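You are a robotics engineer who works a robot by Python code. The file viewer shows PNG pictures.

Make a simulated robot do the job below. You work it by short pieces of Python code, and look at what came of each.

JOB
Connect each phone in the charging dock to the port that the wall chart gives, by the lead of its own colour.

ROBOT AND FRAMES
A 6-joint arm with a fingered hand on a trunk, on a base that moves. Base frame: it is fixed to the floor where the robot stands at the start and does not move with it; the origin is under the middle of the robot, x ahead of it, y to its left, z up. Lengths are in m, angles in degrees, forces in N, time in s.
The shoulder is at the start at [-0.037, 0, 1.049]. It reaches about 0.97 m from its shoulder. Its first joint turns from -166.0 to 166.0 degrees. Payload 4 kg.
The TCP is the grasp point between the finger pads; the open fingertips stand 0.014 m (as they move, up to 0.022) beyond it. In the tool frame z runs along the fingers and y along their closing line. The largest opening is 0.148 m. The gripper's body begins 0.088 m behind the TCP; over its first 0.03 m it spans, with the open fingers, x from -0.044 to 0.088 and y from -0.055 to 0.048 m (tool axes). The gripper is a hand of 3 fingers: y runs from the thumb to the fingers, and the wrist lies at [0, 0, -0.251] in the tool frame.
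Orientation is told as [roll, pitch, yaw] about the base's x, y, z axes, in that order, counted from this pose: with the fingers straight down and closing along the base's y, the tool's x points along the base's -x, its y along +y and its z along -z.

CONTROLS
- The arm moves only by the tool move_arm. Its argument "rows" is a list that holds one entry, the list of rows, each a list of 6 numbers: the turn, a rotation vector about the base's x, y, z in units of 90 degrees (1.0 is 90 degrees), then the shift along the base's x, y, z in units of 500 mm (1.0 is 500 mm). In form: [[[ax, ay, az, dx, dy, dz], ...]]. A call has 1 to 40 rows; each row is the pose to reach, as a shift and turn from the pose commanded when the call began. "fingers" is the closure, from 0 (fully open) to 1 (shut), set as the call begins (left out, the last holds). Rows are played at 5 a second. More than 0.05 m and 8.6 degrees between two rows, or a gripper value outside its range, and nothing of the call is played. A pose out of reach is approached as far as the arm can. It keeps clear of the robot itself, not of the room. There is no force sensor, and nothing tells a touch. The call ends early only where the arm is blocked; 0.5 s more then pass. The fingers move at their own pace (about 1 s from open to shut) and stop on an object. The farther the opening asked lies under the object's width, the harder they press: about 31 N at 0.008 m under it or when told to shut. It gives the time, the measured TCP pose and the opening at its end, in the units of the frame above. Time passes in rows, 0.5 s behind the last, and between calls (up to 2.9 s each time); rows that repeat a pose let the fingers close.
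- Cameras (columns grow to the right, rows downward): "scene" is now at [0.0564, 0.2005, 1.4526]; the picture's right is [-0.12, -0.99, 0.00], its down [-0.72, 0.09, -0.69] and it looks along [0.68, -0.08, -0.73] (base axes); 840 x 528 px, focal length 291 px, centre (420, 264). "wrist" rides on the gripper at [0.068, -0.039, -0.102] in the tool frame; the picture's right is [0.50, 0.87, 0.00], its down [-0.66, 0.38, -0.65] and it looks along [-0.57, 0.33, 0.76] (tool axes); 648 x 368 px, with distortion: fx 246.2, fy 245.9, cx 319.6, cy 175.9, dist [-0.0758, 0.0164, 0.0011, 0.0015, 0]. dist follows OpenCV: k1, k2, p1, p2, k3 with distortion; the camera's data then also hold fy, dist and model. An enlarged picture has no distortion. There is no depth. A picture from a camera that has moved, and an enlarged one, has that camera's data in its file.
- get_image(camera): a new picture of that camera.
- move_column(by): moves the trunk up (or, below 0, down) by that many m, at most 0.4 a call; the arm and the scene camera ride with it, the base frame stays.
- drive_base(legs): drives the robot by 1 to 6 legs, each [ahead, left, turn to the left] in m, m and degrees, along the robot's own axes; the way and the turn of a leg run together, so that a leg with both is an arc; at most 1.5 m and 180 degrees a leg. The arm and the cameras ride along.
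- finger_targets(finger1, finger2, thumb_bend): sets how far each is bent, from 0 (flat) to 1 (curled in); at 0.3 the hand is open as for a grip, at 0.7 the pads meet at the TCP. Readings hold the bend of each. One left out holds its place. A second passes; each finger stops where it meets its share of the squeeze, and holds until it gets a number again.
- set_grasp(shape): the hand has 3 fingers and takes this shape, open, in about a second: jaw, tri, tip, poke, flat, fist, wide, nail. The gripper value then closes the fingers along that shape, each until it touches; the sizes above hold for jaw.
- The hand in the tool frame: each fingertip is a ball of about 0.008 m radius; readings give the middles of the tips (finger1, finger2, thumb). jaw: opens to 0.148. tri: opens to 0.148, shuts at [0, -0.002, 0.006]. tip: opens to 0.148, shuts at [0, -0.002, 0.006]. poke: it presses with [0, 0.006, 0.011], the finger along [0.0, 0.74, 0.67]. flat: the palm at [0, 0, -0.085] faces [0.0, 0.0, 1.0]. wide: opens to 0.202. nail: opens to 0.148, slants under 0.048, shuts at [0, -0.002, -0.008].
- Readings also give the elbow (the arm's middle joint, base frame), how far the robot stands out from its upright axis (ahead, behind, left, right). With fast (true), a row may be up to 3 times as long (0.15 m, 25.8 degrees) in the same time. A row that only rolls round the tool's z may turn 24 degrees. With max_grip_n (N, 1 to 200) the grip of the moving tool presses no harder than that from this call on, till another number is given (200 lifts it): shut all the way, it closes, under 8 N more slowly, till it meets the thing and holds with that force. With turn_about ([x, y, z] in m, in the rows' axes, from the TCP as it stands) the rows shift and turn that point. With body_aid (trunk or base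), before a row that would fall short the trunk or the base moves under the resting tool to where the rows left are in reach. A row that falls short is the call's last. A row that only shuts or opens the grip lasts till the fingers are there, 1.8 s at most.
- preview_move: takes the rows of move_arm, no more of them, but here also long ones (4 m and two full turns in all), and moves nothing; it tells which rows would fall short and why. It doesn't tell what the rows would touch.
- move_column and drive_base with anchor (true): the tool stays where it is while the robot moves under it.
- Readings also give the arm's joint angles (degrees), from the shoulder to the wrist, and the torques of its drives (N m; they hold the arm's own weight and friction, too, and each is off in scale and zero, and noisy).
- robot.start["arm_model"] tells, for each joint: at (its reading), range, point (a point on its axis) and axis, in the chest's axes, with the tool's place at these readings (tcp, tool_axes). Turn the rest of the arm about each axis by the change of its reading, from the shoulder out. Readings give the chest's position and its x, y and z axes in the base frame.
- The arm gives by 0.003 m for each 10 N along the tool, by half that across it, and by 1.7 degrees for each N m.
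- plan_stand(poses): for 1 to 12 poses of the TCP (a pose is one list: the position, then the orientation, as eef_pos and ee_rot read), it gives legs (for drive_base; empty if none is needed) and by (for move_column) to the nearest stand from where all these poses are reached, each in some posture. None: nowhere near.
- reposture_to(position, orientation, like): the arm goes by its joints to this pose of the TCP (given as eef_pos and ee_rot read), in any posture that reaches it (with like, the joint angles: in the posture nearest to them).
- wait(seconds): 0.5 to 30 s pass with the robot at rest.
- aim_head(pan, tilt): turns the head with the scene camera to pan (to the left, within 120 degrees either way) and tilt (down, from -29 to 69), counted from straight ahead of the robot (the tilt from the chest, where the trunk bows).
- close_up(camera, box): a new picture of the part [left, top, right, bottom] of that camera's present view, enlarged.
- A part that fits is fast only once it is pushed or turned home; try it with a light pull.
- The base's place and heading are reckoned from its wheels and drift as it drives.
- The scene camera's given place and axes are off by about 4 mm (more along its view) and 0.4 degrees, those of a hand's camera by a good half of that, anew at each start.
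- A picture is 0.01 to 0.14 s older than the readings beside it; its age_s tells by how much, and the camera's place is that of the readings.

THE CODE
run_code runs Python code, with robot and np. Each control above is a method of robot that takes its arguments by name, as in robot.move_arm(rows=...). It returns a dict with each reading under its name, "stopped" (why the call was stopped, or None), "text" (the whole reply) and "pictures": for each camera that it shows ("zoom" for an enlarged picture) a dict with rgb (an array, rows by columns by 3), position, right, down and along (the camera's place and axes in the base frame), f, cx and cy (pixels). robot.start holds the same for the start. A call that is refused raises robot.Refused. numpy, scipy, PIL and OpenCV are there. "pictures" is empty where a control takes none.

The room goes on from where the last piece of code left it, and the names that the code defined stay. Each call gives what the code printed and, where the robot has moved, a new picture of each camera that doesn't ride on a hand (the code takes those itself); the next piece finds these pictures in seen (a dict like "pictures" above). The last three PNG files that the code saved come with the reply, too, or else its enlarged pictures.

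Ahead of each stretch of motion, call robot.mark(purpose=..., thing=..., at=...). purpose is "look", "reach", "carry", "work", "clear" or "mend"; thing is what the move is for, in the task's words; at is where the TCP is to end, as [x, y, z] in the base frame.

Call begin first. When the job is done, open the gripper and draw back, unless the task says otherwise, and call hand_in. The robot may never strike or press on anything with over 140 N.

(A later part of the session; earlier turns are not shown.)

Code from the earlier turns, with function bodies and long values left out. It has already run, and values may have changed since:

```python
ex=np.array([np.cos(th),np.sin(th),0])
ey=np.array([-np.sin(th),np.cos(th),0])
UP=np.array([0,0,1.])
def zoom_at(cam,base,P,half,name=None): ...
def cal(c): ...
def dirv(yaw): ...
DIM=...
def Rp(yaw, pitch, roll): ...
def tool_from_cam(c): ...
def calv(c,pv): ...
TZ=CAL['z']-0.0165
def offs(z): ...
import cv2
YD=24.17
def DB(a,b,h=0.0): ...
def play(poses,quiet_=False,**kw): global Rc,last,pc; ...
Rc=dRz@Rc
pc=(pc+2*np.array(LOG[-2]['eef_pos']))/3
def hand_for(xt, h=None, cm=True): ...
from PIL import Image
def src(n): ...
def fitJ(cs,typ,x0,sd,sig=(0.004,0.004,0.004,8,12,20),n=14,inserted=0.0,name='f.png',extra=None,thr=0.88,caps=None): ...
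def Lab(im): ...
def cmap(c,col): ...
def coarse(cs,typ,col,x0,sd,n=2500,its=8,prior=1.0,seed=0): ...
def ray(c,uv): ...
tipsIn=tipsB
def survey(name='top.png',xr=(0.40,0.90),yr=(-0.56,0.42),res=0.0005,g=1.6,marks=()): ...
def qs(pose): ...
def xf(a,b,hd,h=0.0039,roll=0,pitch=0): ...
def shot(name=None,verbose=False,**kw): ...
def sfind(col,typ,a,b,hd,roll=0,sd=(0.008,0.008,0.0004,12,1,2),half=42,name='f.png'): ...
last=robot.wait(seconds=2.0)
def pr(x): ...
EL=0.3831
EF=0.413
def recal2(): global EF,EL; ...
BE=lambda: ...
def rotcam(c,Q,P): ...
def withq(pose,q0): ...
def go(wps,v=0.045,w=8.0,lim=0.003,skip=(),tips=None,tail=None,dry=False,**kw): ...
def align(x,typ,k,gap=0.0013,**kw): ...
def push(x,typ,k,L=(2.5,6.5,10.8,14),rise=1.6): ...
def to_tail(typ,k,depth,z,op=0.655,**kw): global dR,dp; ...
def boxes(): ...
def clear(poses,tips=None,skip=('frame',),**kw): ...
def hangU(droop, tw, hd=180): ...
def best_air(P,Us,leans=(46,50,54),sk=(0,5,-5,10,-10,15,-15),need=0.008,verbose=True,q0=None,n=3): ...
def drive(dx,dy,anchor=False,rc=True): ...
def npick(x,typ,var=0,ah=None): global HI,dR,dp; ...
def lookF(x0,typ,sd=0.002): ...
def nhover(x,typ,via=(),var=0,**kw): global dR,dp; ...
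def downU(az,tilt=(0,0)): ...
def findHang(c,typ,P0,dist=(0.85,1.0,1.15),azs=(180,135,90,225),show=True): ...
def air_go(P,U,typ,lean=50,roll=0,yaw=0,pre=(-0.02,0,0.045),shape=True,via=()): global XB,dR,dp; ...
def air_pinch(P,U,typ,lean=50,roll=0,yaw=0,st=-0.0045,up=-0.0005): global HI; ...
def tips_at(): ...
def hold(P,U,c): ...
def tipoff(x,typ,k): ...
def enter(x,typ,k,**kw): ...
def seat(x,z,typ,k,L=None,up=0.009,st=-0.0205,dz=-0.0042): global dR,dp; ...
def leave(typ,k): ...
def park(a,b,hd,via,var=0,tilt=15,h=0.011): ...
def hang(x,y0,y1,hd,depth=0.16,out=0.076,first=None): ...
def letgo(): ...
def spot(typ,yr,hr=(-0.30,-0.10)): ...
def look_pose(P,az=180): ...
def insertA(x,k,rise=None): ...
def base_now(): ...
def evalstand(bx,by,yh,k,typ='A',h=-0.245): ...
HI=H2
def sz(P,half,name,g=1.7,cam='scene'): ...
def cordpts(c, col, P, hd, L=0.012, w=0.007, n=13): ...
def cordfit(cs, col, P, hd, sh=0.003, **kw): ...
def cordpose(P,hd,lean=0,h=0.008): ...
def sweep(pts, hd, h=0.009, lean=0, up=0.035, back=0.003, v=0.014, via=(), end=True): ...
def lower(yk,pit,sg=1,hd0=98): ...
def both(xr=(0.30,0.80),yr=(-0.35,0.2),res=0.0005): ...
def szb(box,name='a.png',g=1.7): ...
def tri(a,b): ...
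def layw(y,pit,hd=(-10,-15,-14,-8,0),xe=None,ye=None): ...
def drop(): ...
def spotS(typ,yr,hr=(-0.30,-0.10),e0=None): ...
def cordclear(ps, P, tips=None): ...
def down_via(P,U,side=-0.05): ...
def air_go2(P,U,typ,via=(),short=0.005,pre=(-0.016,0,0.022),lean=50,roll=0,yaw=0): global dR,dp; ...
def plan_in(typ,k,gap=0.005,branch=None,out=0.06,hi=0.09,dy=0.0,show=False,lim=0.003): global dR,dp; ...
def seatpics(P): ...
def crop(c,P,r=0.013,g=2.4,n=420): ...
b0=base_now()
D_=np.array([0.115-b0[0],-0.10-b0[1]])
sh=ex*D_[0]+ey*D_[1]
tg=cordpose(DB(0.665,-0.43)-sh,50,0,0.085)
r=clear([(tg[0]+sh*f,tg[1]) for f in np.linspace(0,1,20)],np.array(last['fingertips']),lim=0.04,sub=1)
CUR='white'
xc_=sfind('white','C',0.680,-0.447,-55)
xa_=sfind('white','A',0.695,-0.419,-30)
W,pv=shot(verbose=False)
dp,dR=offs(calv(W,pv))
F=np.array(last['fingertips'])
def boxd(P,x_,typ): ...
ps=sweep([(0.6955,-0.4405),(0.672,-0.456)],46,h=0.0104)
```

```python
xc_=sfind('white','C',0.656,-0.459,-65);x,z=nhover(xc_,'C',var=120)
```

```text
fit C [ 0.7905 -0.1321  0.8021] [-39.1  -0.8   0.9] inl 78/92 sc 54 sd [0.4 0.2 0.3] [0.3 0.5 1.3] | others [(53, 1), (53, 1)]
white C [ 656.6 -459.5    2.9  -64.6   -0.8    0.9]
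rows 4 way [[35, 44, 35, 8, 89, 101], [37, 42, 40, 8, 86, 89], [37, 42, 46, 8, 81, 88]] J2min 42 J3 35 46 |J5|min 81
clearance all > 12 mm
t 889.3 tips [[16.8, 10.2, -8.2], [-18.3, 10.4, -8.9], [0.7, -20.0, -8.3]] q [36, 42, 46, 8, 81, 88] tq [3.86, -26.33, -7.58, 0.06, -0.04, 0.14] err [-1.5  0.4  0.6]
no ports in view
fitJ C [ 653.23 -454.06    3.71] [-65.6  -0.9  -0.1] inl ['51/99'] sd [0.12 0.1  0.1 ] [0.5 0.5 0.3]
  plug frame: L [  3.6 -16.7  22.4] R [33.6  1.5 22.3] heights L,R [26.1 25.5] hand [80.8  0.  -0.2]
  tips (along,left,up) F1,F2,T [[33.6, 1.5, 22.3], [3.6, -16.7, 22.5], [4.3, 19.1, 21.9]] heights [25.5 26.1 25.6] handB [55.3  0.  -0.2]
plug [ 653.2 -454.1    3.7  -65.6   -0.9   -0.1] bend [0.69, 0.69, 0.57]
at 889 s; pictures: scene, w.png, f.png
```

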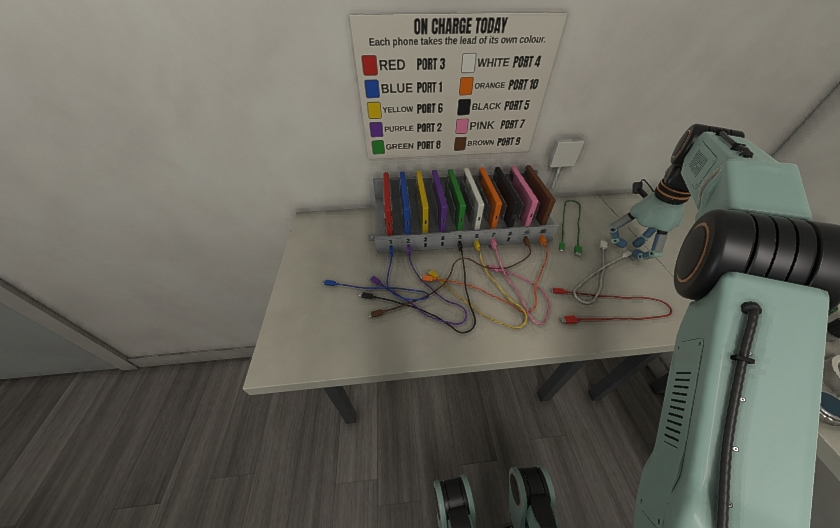

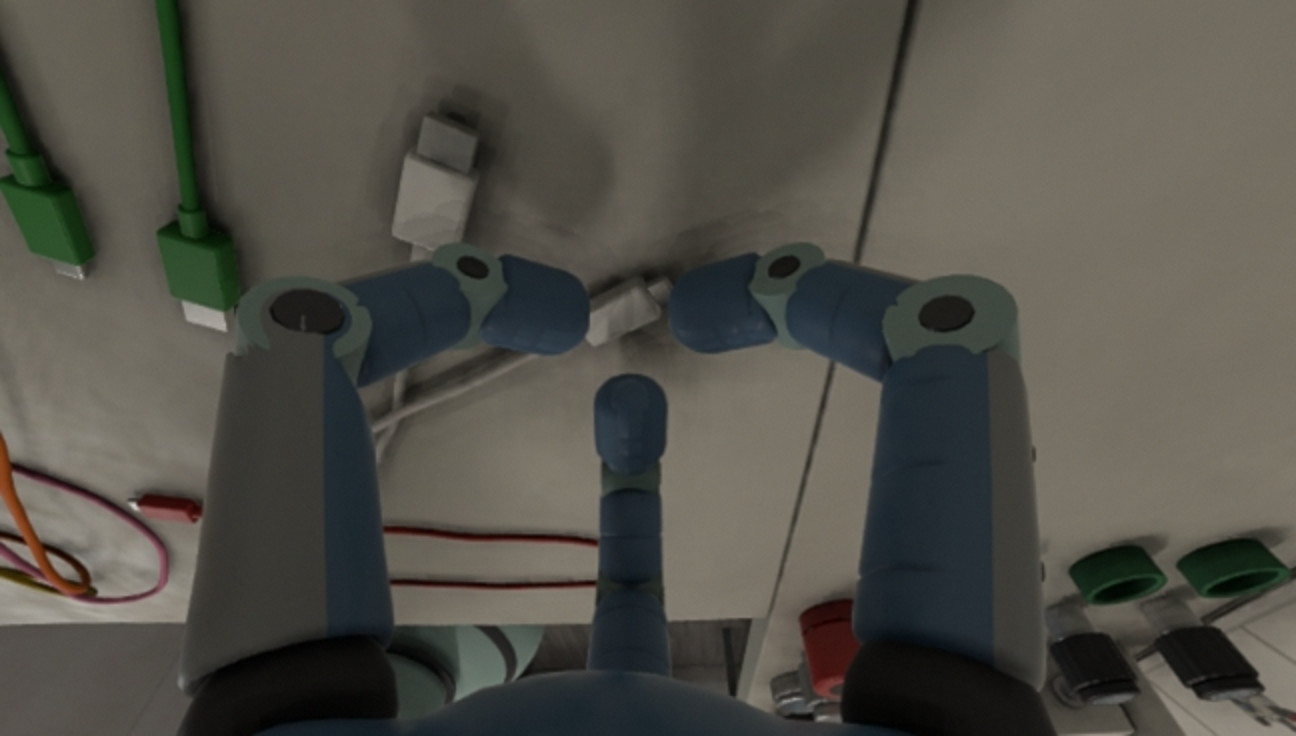

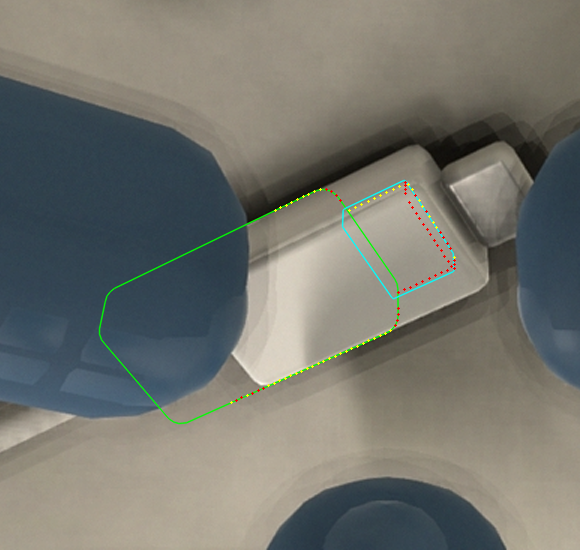

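```python
l=Lab(z['rgb']);h=np.degrees(np.arctan2(l[...,2],l[...,1]))%360;ch=np.hypot(l[...,1],l[...,2]);s=ch/(l[...,0]+16)
sm=cv2.GaussianBlur(s.astype(np.float32),(0,0),2)
Image.fromarray(np.hstack([np.clip(z['rgb']*1.8,0,255).astype(np.uint8),np.repeat(np.clip(sm/0.16*255,0,255).astype(np.uint8)[...,None],3,2)])).save('m.png')
for n,(u,v) in dict(a=(330,190),b=(400,150),c=(370,130),table=(300,50),table2=(450,280),shadow=(400,90),metal=(460,120)).items(): print(n,np.round([l[v-3:v+3,u-3:u+3,0].mean(),np.median(h[v-3:v+3,u-3:u+3]),s[v-3:v+3,u-3:u+3].mean()*100],1))
```

```text
a [45.7 87.4  8.3]
b [41.8 93.   8.7]
c [33.2 87.8 11.7]
table [36.1 87.9 11. ]
table2 [31.8 90.9 12.3]
shadow [16.1 94.4 13. ]
metal [28.4 89.2  9.1]
at 889 s; pictures: m.png
```

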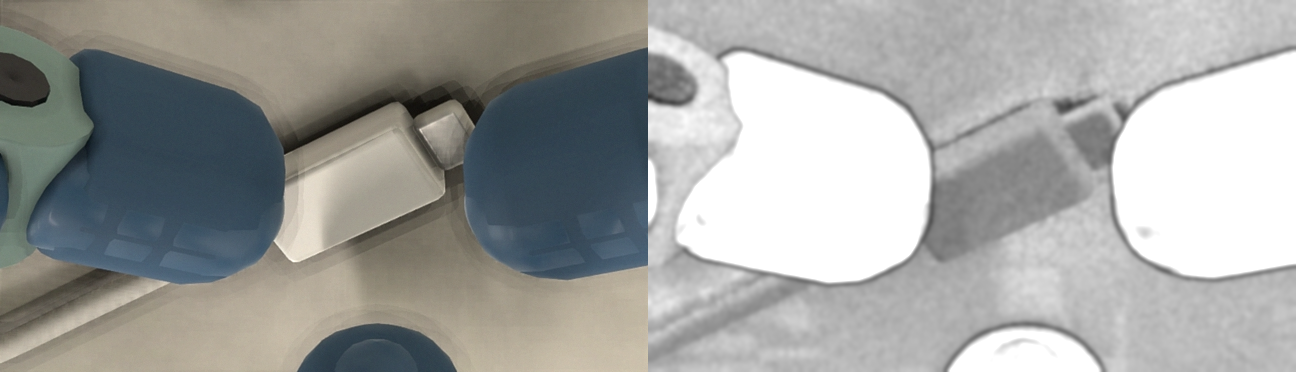

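```python
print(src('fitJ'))
coarse0=coarse
def coarse(cs,typ,col,x0,sd,**kw):
    if col!='white': return coarse0(cs,typ,col,x0,sd,**kw)
    sd=np.array(sd,float);return fitJ(cs,typ,np.array(x0,float),tuple(sd*0.6),sig=tuple(np.maximum(sd*1.2,[1e-4,1e-4,1e-4,.3,.3,.3])),n=36)
x,z=lookF(xc_,'C');pr(x);dp,dR=offs(z)
```

```text
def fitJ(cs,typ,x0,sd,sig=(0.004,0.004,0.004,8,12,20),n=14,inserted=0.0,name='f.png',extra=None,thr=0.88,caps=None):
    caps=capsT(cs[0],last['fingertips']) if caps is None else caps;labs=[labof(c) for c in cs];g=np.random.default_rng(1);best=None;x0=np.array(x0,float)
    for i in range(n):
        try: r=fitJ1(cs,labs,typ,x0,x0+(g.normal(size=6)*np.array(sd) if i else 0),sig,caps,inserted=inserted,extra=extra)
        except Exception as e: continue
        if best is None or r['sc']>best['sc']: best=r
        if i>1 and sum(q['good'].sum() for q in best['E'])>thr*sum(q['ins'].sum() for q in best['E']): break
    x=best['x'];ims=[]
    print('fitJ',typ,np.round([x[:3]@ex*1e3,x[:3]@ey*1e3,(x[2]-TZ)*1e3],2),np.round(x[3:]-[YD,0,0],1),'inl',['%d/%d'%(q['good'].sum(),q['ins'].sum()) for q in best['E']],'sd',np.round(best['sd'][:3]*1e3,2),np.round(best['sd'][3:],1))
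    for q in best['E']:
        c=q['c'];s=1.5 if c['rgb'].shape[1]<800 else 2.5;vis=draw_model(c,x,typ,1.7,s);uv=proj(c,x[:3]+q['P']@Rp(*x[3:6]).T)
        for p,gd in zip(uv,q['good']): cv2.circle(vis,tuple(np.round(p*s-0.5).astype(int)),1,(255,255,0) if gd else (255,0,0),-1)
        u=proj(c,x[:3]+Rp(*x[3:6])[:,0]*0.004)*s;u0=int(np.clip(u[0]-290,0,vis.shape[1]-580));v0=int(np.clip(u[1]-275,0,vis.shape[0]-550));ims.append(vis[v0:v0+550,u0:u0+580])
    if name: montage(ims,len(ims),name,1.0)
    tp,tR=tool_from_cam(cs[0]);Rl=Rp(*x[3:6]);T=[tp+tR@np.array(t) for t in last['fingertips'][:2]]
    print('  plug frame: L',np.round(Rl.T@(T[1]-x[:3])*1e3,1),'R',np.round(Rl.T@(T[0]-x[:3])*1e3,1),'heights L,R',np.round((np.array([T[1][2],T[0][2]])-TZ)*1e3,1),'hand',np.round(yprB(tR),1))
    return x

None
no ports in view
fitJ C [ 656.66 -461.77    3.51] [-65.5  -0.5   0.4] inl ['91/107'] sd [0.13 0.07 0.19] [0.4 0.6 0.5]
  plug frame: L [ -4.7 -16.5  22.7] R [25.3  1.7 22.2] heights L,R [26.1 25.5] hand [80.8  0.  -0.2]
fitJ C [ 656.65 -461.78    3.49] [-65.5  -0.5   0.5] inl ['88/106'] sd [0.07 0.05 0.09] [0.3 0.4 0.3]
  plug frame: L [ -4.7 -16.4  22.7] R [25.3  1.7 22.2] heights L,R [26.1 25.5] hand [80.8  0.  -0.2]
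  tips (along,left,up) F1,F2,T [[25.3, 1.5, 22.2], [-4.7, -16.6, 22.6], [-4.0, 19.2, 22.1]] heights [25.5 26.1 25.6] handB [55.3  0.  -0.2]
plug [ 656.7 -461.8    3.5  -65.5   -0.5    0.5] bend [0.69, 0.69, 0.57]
at 889 s; pictures: w.png, f.png
```

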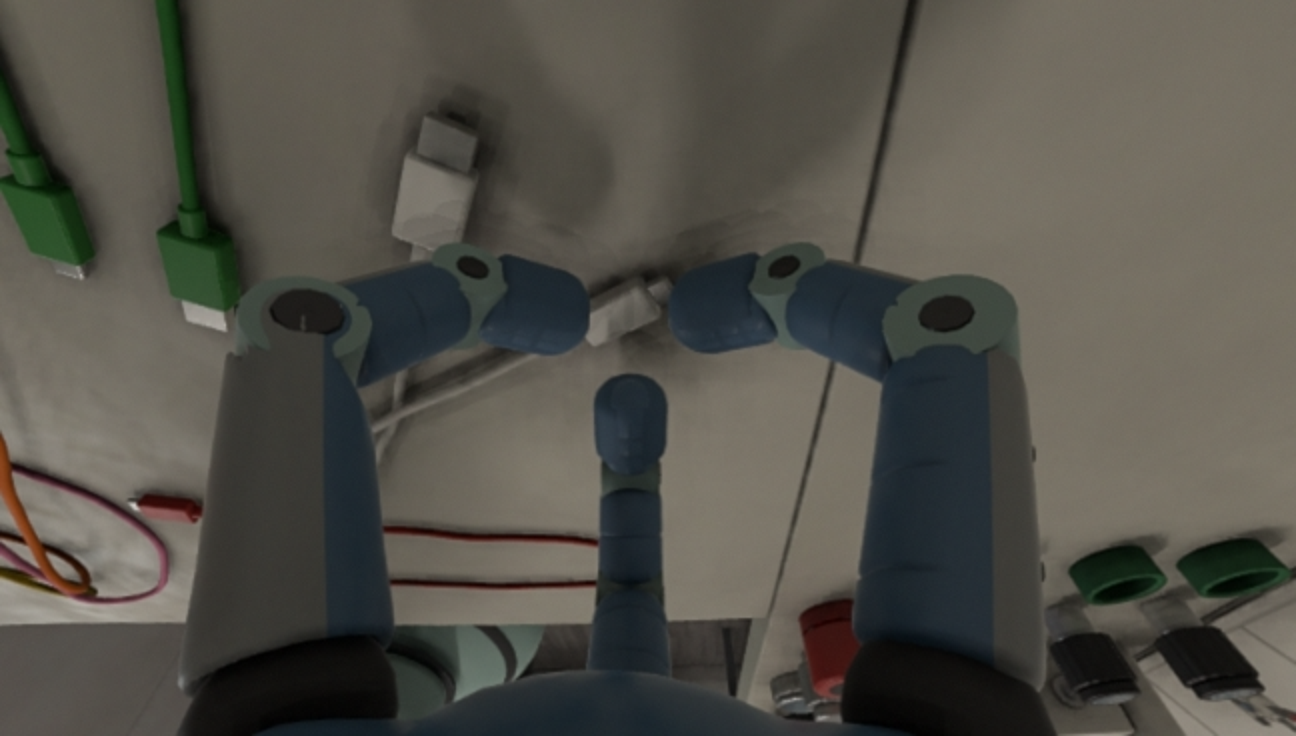

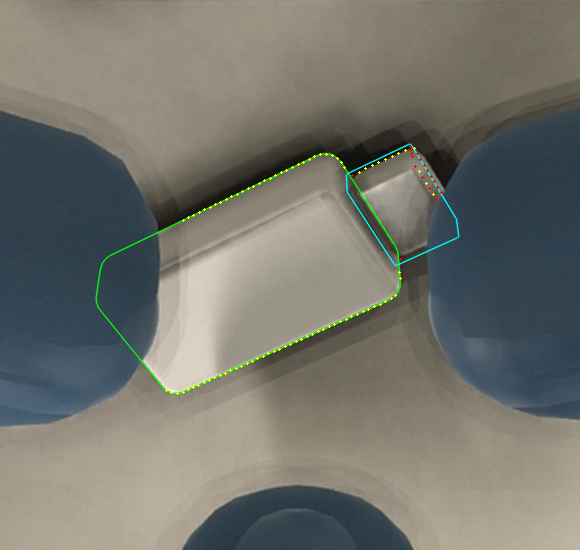

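```python
x,z=npick(x,'C',var=120)
```

```text
t 890.3 tips [[16.8, 10.2, -8.2], [-16.3, 10.3, -7.9], [0.7, -20.0, -8.3]] q [36, 43, 47, 8, 79, 89] tq [4.63, -26.74, -7.27, 0.16, -0.03, 0.07] err [-1.2  0.8  0.4]
t 891.6 tips [[12.1, 7.3, -8.9], [-11.9, 8.5, -7.9], [0.3, -15.2, -7.4]] q [36, 43, 47, 8, 79, 89] tq [4.03, -25.21, -7.3, 0.22, 0.18, 0.1] err [-0.3  1.6  0.8]
t 892.6 tips [[10.9, 5.5, -8.6], [-11.8, 6.7, -8.0], [0.3, -15.2, -7.4]] q [37, 43, 44, 8, 82, 89] tq [4.37, -25.63, -8.15, 0.09, 0.09, 0.15] err [-0.2  1.4 -0.6]
no ports in view
fitJ C [ 657.17 -458.46   24.01] [-65.5  -1.5   0.5] inl ['46/51'] sd [0.5  0.17 0.57] [1.2 1.4 1.9]
  plug frame: L [  3.  -12.1   5.1] R [22.   0.4  6. ] heights L,R [28.9 29.5] hand [80.3 -0.1  0.2]
fitJ C [ 657.27 -458.45   24.1 ] [-65.2  -1.1  -0.1] inl ['47/52'] sd [0.45 0.12 0.53] [0.7 1.2 1.3]
  plug frame: L [  2.9 -12.3   4.9] R [22.   0.1  5.8] heights L,R [28.9 29.5] hand [80.3 -0.1  0.2]
  tips (along,left,up) F1,F2,T [[22.0, 0.1, 5.8], [2.9, -12.3, 4.9], [2.5, 12.8, 4.2]] heights [29.5 28.9 28.2] handB [54.8 -0.1  0.2]
plug [ 657.3 -458.5   24.1  -65.2   -1.1   -0.1] bend [0.72, 0.72, 0.6]
at 893 s; pictures: scene, w.png, f.png
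```

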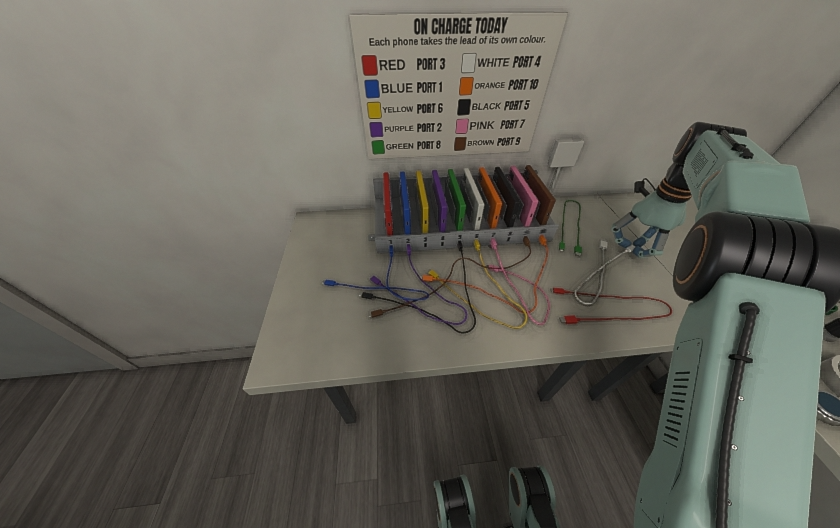

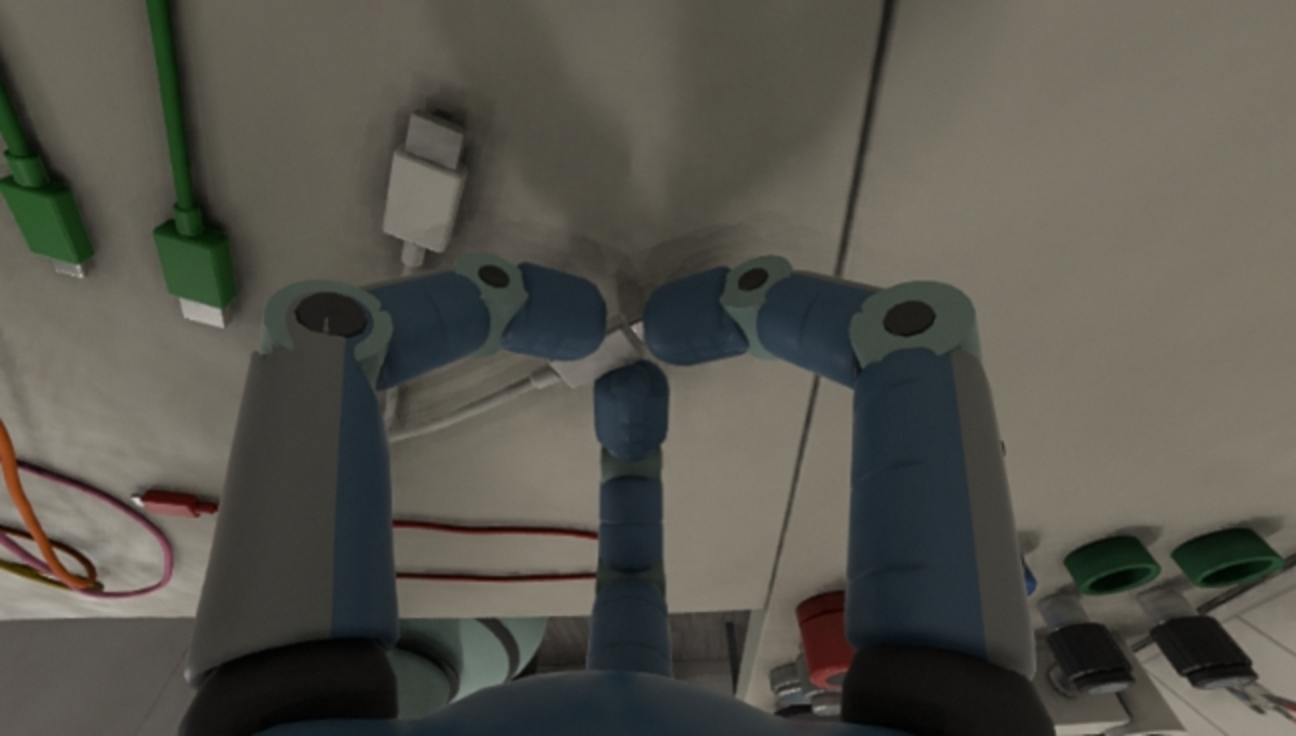

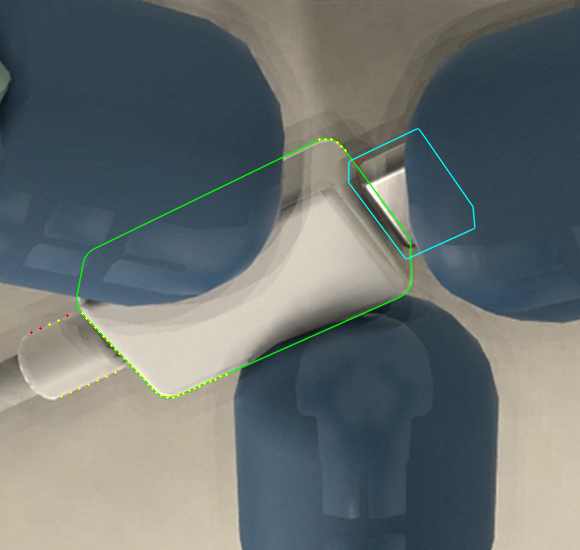

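```python
dp,dR=np.array([0,0,0.001]),np.eye(3);pit=x[4]-5
w=[hand_for(xf(0.625,-0.425,-55,0.13,0,pit+20)),hand_for(xf(0.60,-0.39,-38,0.27,0,pit+40)),hand_for(xf(0.595,-0.375,-24,0.41,0,pit+55)),hand_for(xf(0.585,-0.34,-18,0.545,0,pit+64))]
ps=go(w,v=0.028,w=6.5,dry=True,tips=np.array(last['fingertips']))
robot.mark(purpose='carry',thing='white lead, lift it clear',at=w[-1][0].tolist())
play(ps);szb([480,100,800,301]);
W=robot.get_image(camera='wrist')['pictures']['wrist'];Image.fromarray(np.clip(W['rgb']*1.5,0,255).astype(np.uint8)).resize((1296,736),Image.BICUBIC).save('w.png')
```

```text
rows 22 way [[37, 43, 44, 8, 82, 89], [35, 19, 70, 2, 66, 82], [36, -2, 83, 5, 53, 64], [45, -8, 75, 25, 55, 40], [51, -6, 53, 35, 69, 38]] J2min -8 J3 44 83 |J5|min 53
clearance all > 12 mm
t 897.4 tips [[10.8, 7.5, -8.9], [-12.7, 6.5, -8.0], [0.3, -15.2, -7.4]] q [51, -6, 54, 35, 68, 38] tq [2.09, -8.72, -6.09, 0.67, -0.63, 0.18] err [-1.8  0.1 -0.9]
at 900 s; pictures: scene, a.png, w.png
```

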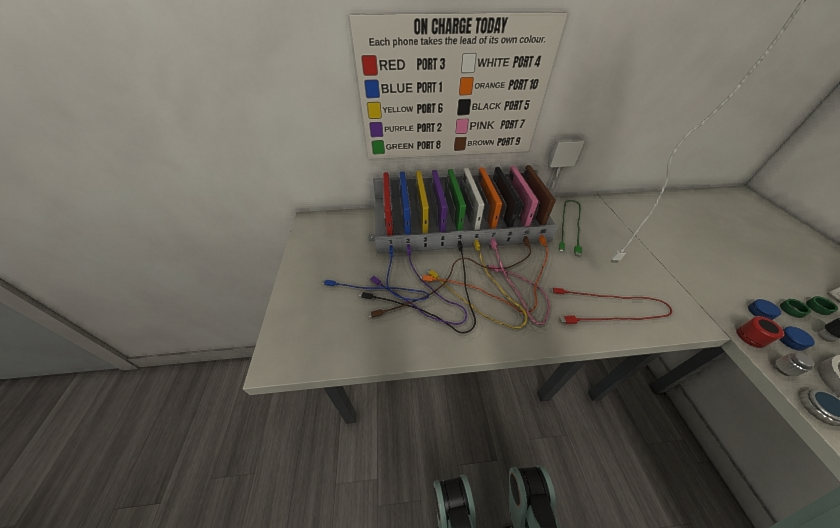

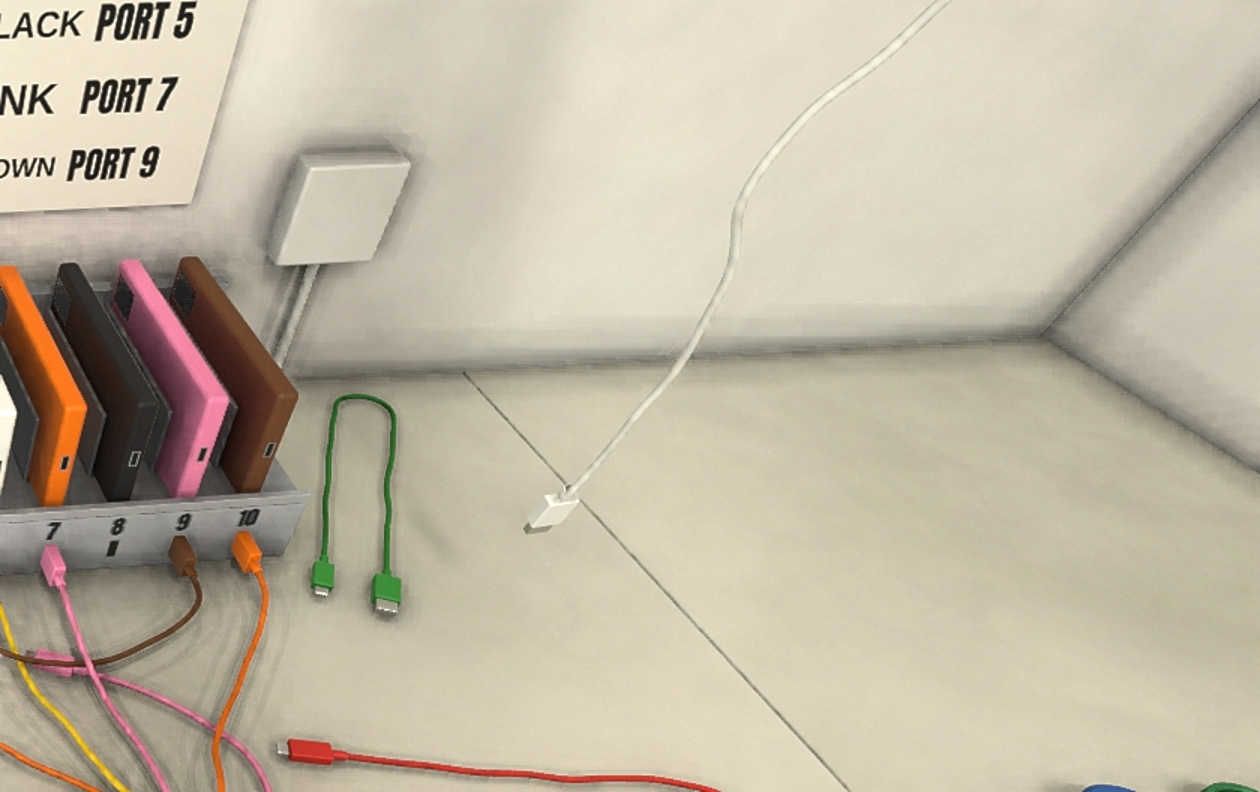

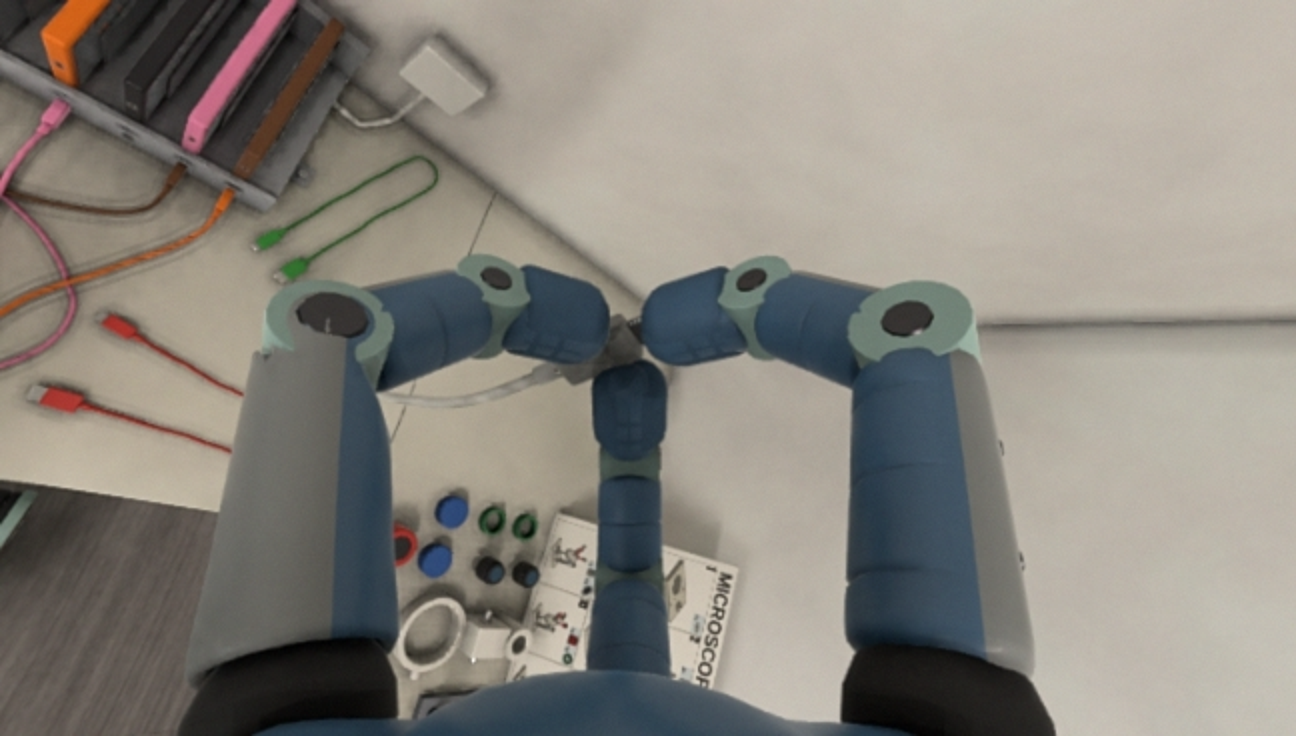

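```python
def held(typ,dpit=0,sd=(0.0015,0.0015,0.0015,4,8,4)):
    W,pv=shot(verbose=False);Wc=calv(W,pv);tp,tR=tool_from_cam(Wc);P=tp+tR@HI[0];R=tR@HI[1]
    zc=calv(zoom_at('wrist',Wc,P,70),pv);cq=rotcam(zc,R.T,P);x0=np.r_[P,0,dpit,0]
    x1=coarse([cq],typ,CUR,x0,sd);x2=fitJ([cq],typ,x1,(0.0007,0.0007,0.0007,2,2.5,3),sig=(0.002,0.002,0.002,5,8,6),n=20);print('shift in hand',np.round((x2[:3]-P)*1e3,1),'turn',np.round(x2[3:],1));tipsIn(x2,cq);return x2
x2=held('C',10)
```

```text
fitJ C [ 584.34 -337.97  543.19] [-23.4   3.6   1.5] inl ['51/55'] sd [0.35 0.48 0.7 ] [0.6 1.1 1.1]
  plug frame: L [  2.7 -11.8   6.4] R [24.  -1.7  6.1] heights L,R [549.4 550.7] hand [119.9  -0.6  -0.9]
fitJ C [ 584.08 -338.11  542.85] [-23.6   3.2   1.6] inl ['51/55'] sd [0.34 0.46 0.68] [0.6 1.1 1.2]
  plug frame: L [  2.9 -11.6   6.8] R [24.1 -1.4  6.6] heights L,R [549.4 550.7] hand [119.9  -0.6  -0.9]
shift in hand [-0.9 -0.9 -1.7] turn [1.9 3.2 1.6]
  tips (along,left,up) F1,F2,T [[24.1, -1.6, 6.5], [2.9, -11.7, 6.4], [4.1, 13.5, 5.7]] heights [550.7 549.4 548.8] handB [94.4 -0.6 -0.9]
at 902 s; pictures: f.png
```

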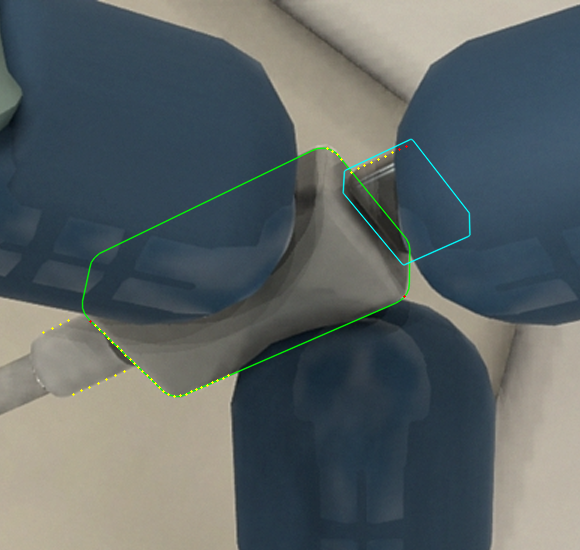

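```python
b0=base_now();robot.mark(purpose='carry',thing='white lead, to the free edge on the left',at=DB(0.38,0.25,0.51).tolist())
drive(-0.03-b0[0],0.235-b0[1]);recal2();x2=held('C',4)
w=layw(0.27,pit+5,hd=(0,4,8,12,14),ye=0.325,xe=EF+0.220)
ps=go(w,v=0.032,w=6.5,dry=True,tips=np.array(last['fingertips']))
```

```text
t 905.8 None base [-0.1304, 0.2057, 26.3] q [51, -6, 54, 35, 68, 38]
base at -0.029 0.242
n 7 d ex mm 2.28 d ey mm 5.63 yaw deg 0.331 sd [0.3107 0.0717]
recal n 7 YD 25.828 D0 0.7269 L0 0.1165
fitJ C [439.25   4.87 545.29] [-25.1   6.2   0.8] inl ['35/35'] sd [0.5  0.69 1.02] [0.5 0.9 2.2]
  plug frame: L [  3.1 -12.6   5.4] R [23.1 -0.1  4.2] heights L,R [550.8 551.9] hand [119.9  -0.6  -0.9]
fitJ C [439.06   4.77 545.03] [-25.2   6.    0.6] inl ['36/36'] sd [0.53 0.73 1.08] [0.5 0.9 2.3]
  plug frame: L [  3.3 -12.5   5.6] R [23.3  0.1  4.5] heights L,R [550.8 551.9] hand [119.9  -0.6  -0.9]
shift in hand [-0.8 -0.  -0.9] turn [0.6 6.  0.6]
  tips (along,left,up) F1,F2,T [[23.3, 0.1, 4.5], [3.3, -12.5, 5.5], [3.5, 11.5, 6.7]] heights [551.9 550.8 552. ] handB [94.1 -0.6 -0.9]
rows 29 way [[51, -6, 54, 35, 68, 38], [-1, -18, 60, -1, 82, 61], [-5, -21, 94, -2, 64, 61], [-5, -1, 93, 0, 50, 57], [-6, 19, 77, 1, 50, 53], [-7, 34, 59, 0, 59, 53]] J2min -22 J3 53 98 |J5|min 50
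clearance {'table': (7.8, 'F2m', 28)}
at 906 s; pictures: scene, f.png
```

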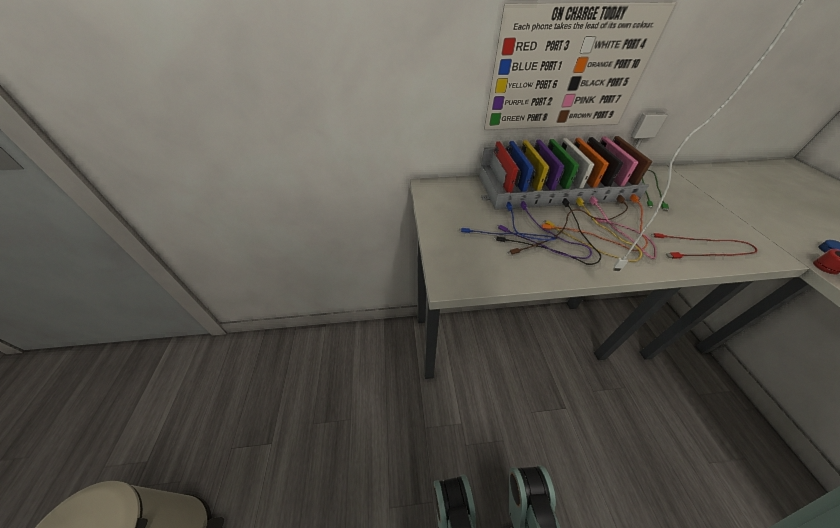

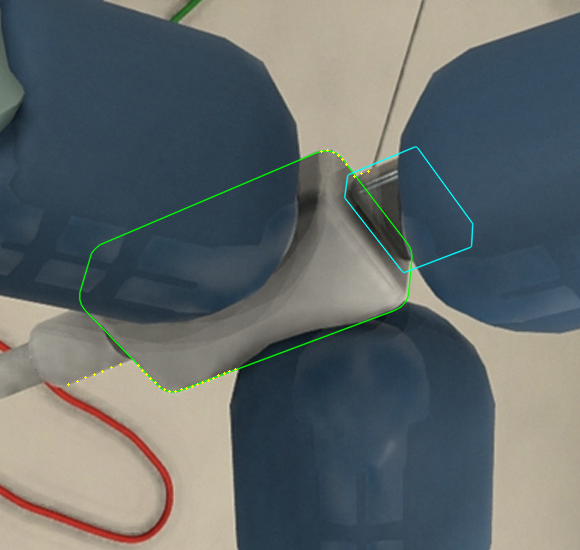

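```python
w0=layw(0.27,pit+12,hd=(-6,-4,4,12,14),ye=0.325,xe=EF+0.220);w=w0[:3]+w[3:]
ps=go(w,v=0.035,w=7,dry=True,tips=np.array(last['fingertips']))
robot.mark(purpose='carry',thing='white lead, hang its dock plug over the edge',at=w[-1][0].tolist())
play(ps);both(xr=(0.25,0.80),yr=(-0.1,0.42))
```

```text
rows 27 way [[51, -6, 54, 35, 68, 38], [-11, -23, 70, -15, 73, 74], [-11, -25, 100, -13, 56, 78], [-6, -5, 100, -4, 40, 65], [-6, 19, 77, 1, 50, 53], [-7, 34, 59, 0, 59, 53]] J2min -26 J3 54 104 |J5|min 40
clearance {'table': (7.8, 'F2m', 26)}
t 912.1 tips [[11.4, 5.5, -9.6], [-12.9, 5.9, -7.9], [0.2, -14.3, -8.8]] q [-6, 34, 59, 0, 59, 52] tq [0.22, -25.31, -7.55, 0.17, -0.27, 0.14] err [-1.  -0.5 -2.2]
at 914 s; pictures: scene, top.png, w.png
```

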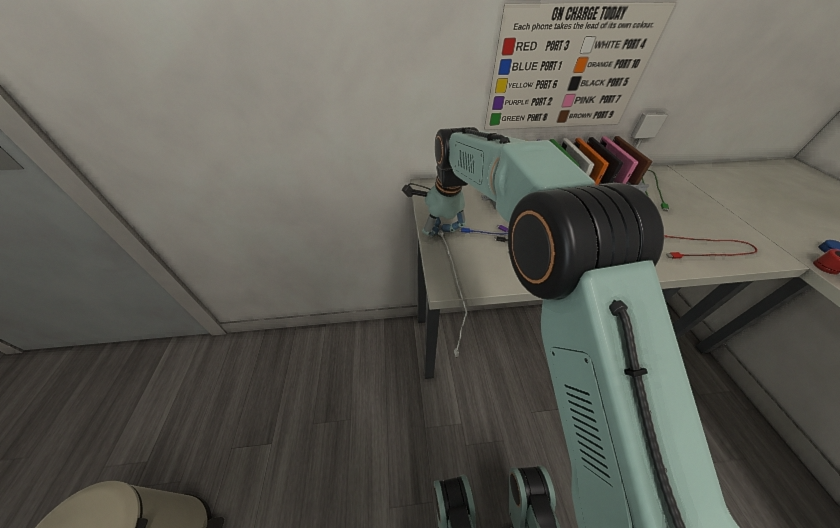

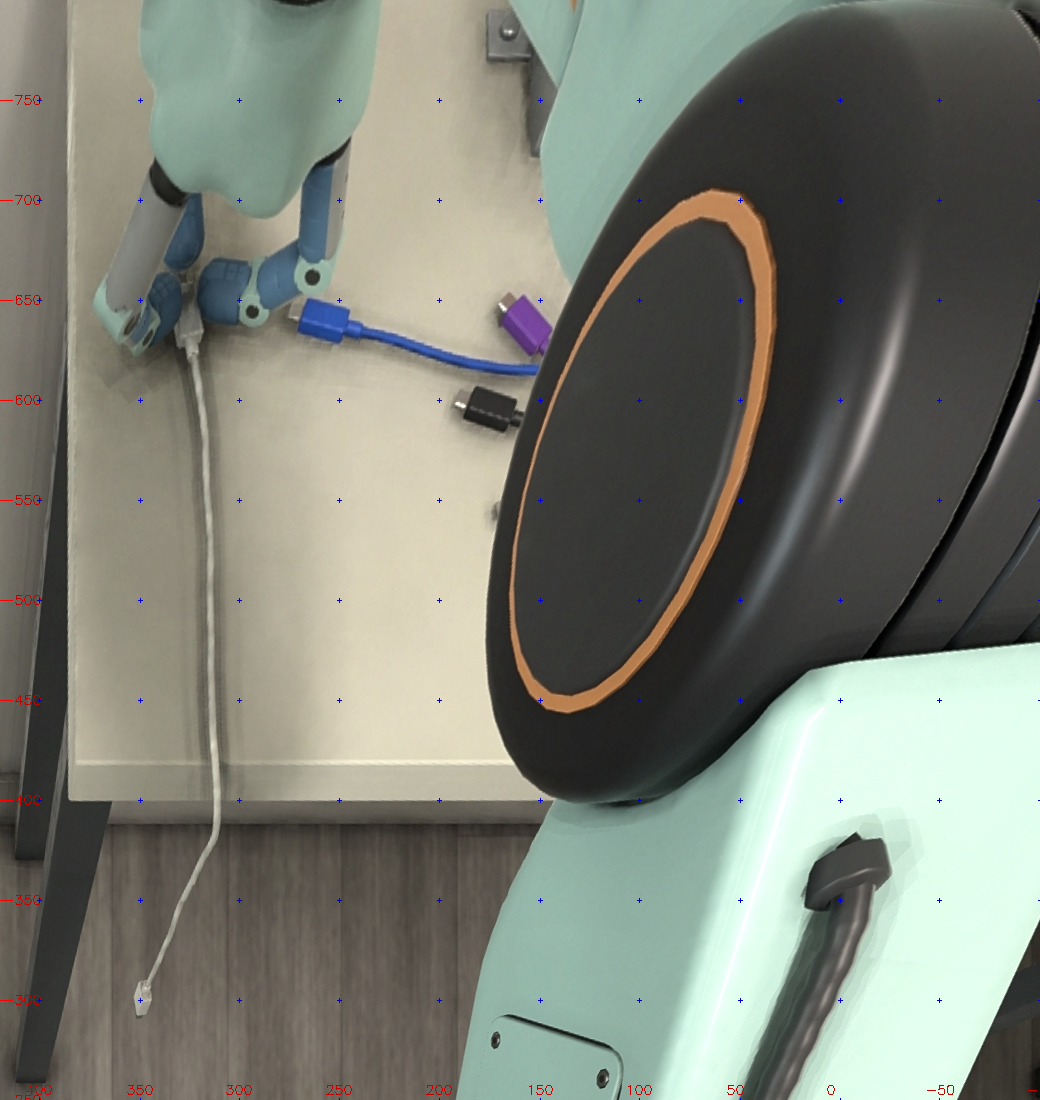

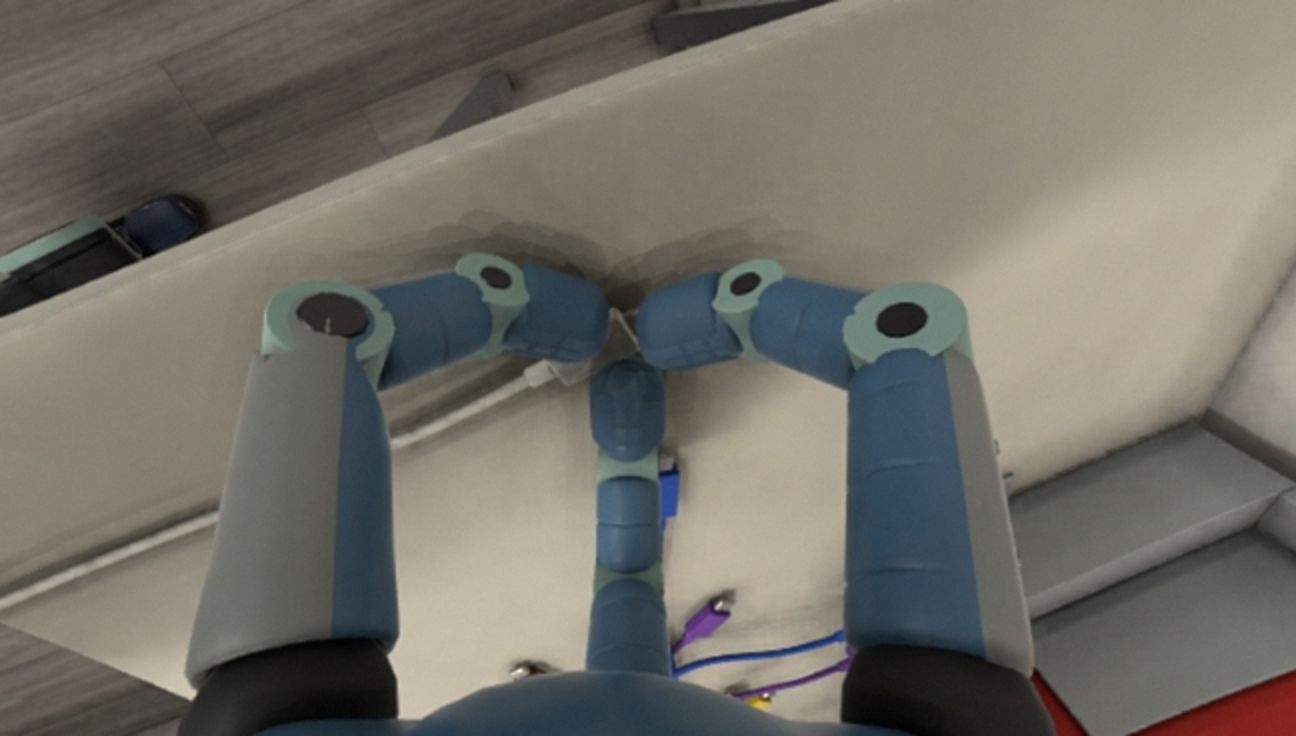

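```python
zz=szb([410,290,490,340],'a.png',g=2.2);zz2=szb([400,340,480,390],'b.png',g=2.6)
S=robot.get_image(camera='scene')['pictures']['scene'];Sc=cal(S)
for uv in((425.5,378),(434,378)):
    o,d=ray(Sc,uv);P=o+d*((0-o[2])/d[2]);print('foot',uv,np.round(BE()@(P-[0,0,TZ])*1e3))
print(EF,EL)
```

```text
foot (425.5, 378) [ 577.  360. -799.]
foot (434, 378) [ 573.  322. -799.]
0.42174870280952165 0.3822048606467403
at 914 s; pictures: a.png, b.png
```

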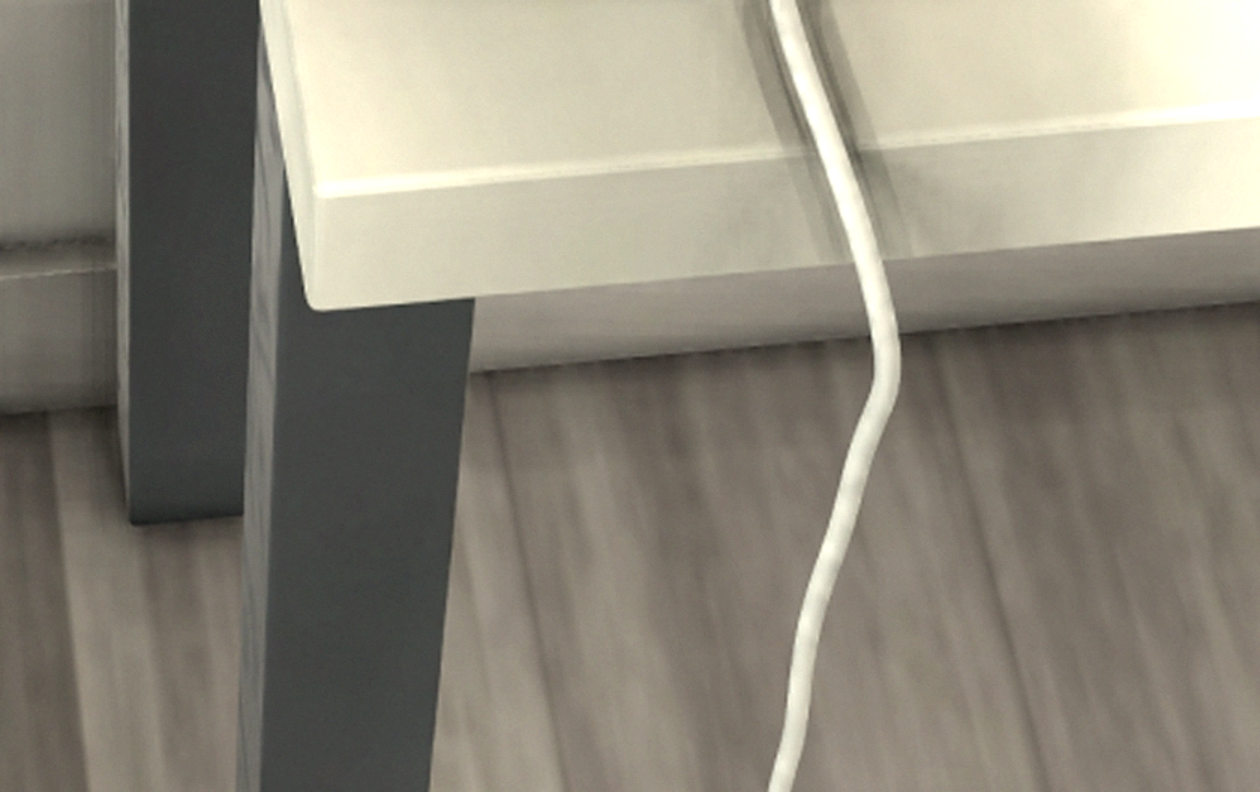

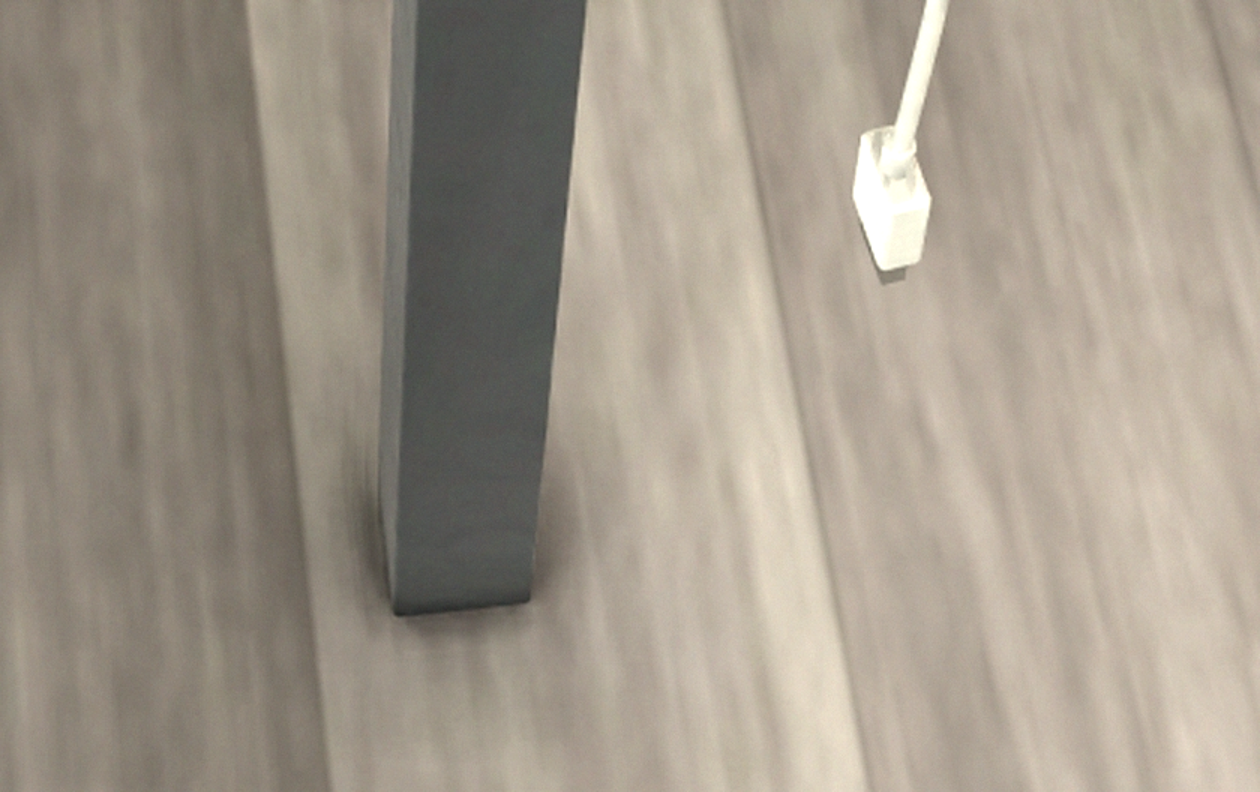

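```python
play([(pc+ex*0.004,Rc),(pc+ex*0.010-UP*0.001,Rc)]);drop()
```

```text
t 914.7 tips [[10.0, 5.4, -10.2], [-12.9, 5.9, -7.9], [-0.5, -15.0, -7.6]] q [-6, 36, 55, 0, 61, 52] tq [0.43, -25.41, -8.01, 0.17, -0.2, 0.13] err [-0.9  0.4  0.1]
t 917.7 tips [[21.8, 13.2, -9.2], [-22.5, 13.3, -8.2], [-0.1, -26.8, -7.2]] q [-7, 28, 60, 0, 64, 53] tq [0.25, -24.0, -8.54, 0.2, -0.08, 0.15] err [-0.6 -0.8  1.5]
at 918 s; pictures: scene
```

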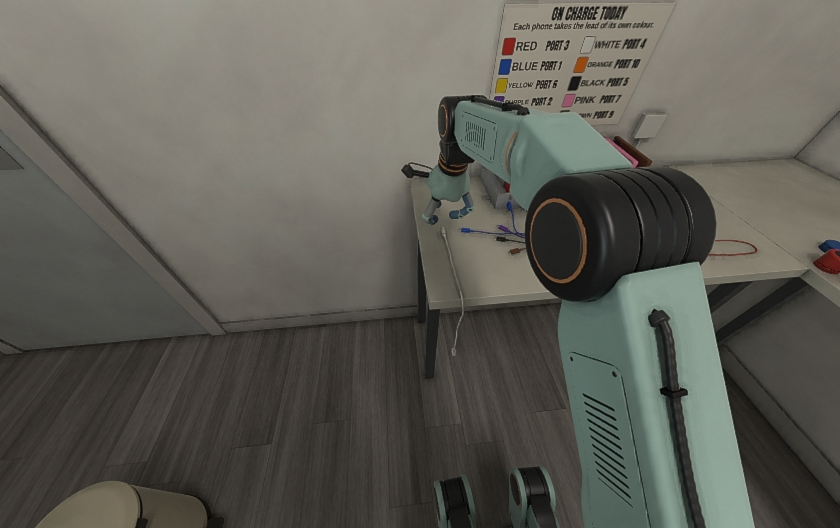

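```python
both(xr=(0.25,0.80),yr=(-0.1,0.42))
cmap0=cmap
def cmap(c,col):
    if col=='white' and WHITEBRIGHT:
        l=Lab(c['rgb']);h=np.degrees(np.arctan2(l[...,2],l[...,1]))%360;s=np.hypot(l[...,1],l[...,2])/(l[...,0]+16);dh=lambda a:abs((h-a+180)%360-180)
        fing=((dh(258)<32)&(s>0.09))|((dh(150)<32)&(s>0.075));L=l[...,0];bg=np.median(L[~fing])
        return cv2.GaussianBlur(np.where(fing,0.,np.where(L>bg+WHITEBRIGHT,1.,-1.)).astype(np.float32),(0,0),1.5)
    return cmap0(c,col)
WHITEBRIGHT=12
coarseW=coarse;coarse=coarse0
Pd,Ud,zS=spotS('A',(0.26,0.35),hr=(-0.28,-0.22))
coarse=coarseW
```

```text
blob 412 261 11.6215 [ 428.  307. -259.]
71 95 109 [ 419.2  310.5 -238.5] nose [ 0.   -0.03 -1.  ] up [-1.   -0.08 -0.  ]
-5 46 102 [ 438.2  302.5 -281.5] nose [ 0.02 -0.22 -0.98] up [-0.96  0.27 -0.08]
-25 46 131 [ 426.6  307.8 -253.5] nose [-0.05 -0.24 -0.97] up [-0.97  0.24 -0.01]
-57 9 97 [ 439.3  302.3 -285.2] nose [ 0.21 -0.11 -0.97] up [-0.49  0.85 -0.21]
at 918 s; pictures: top.png, w.png, f.png
```

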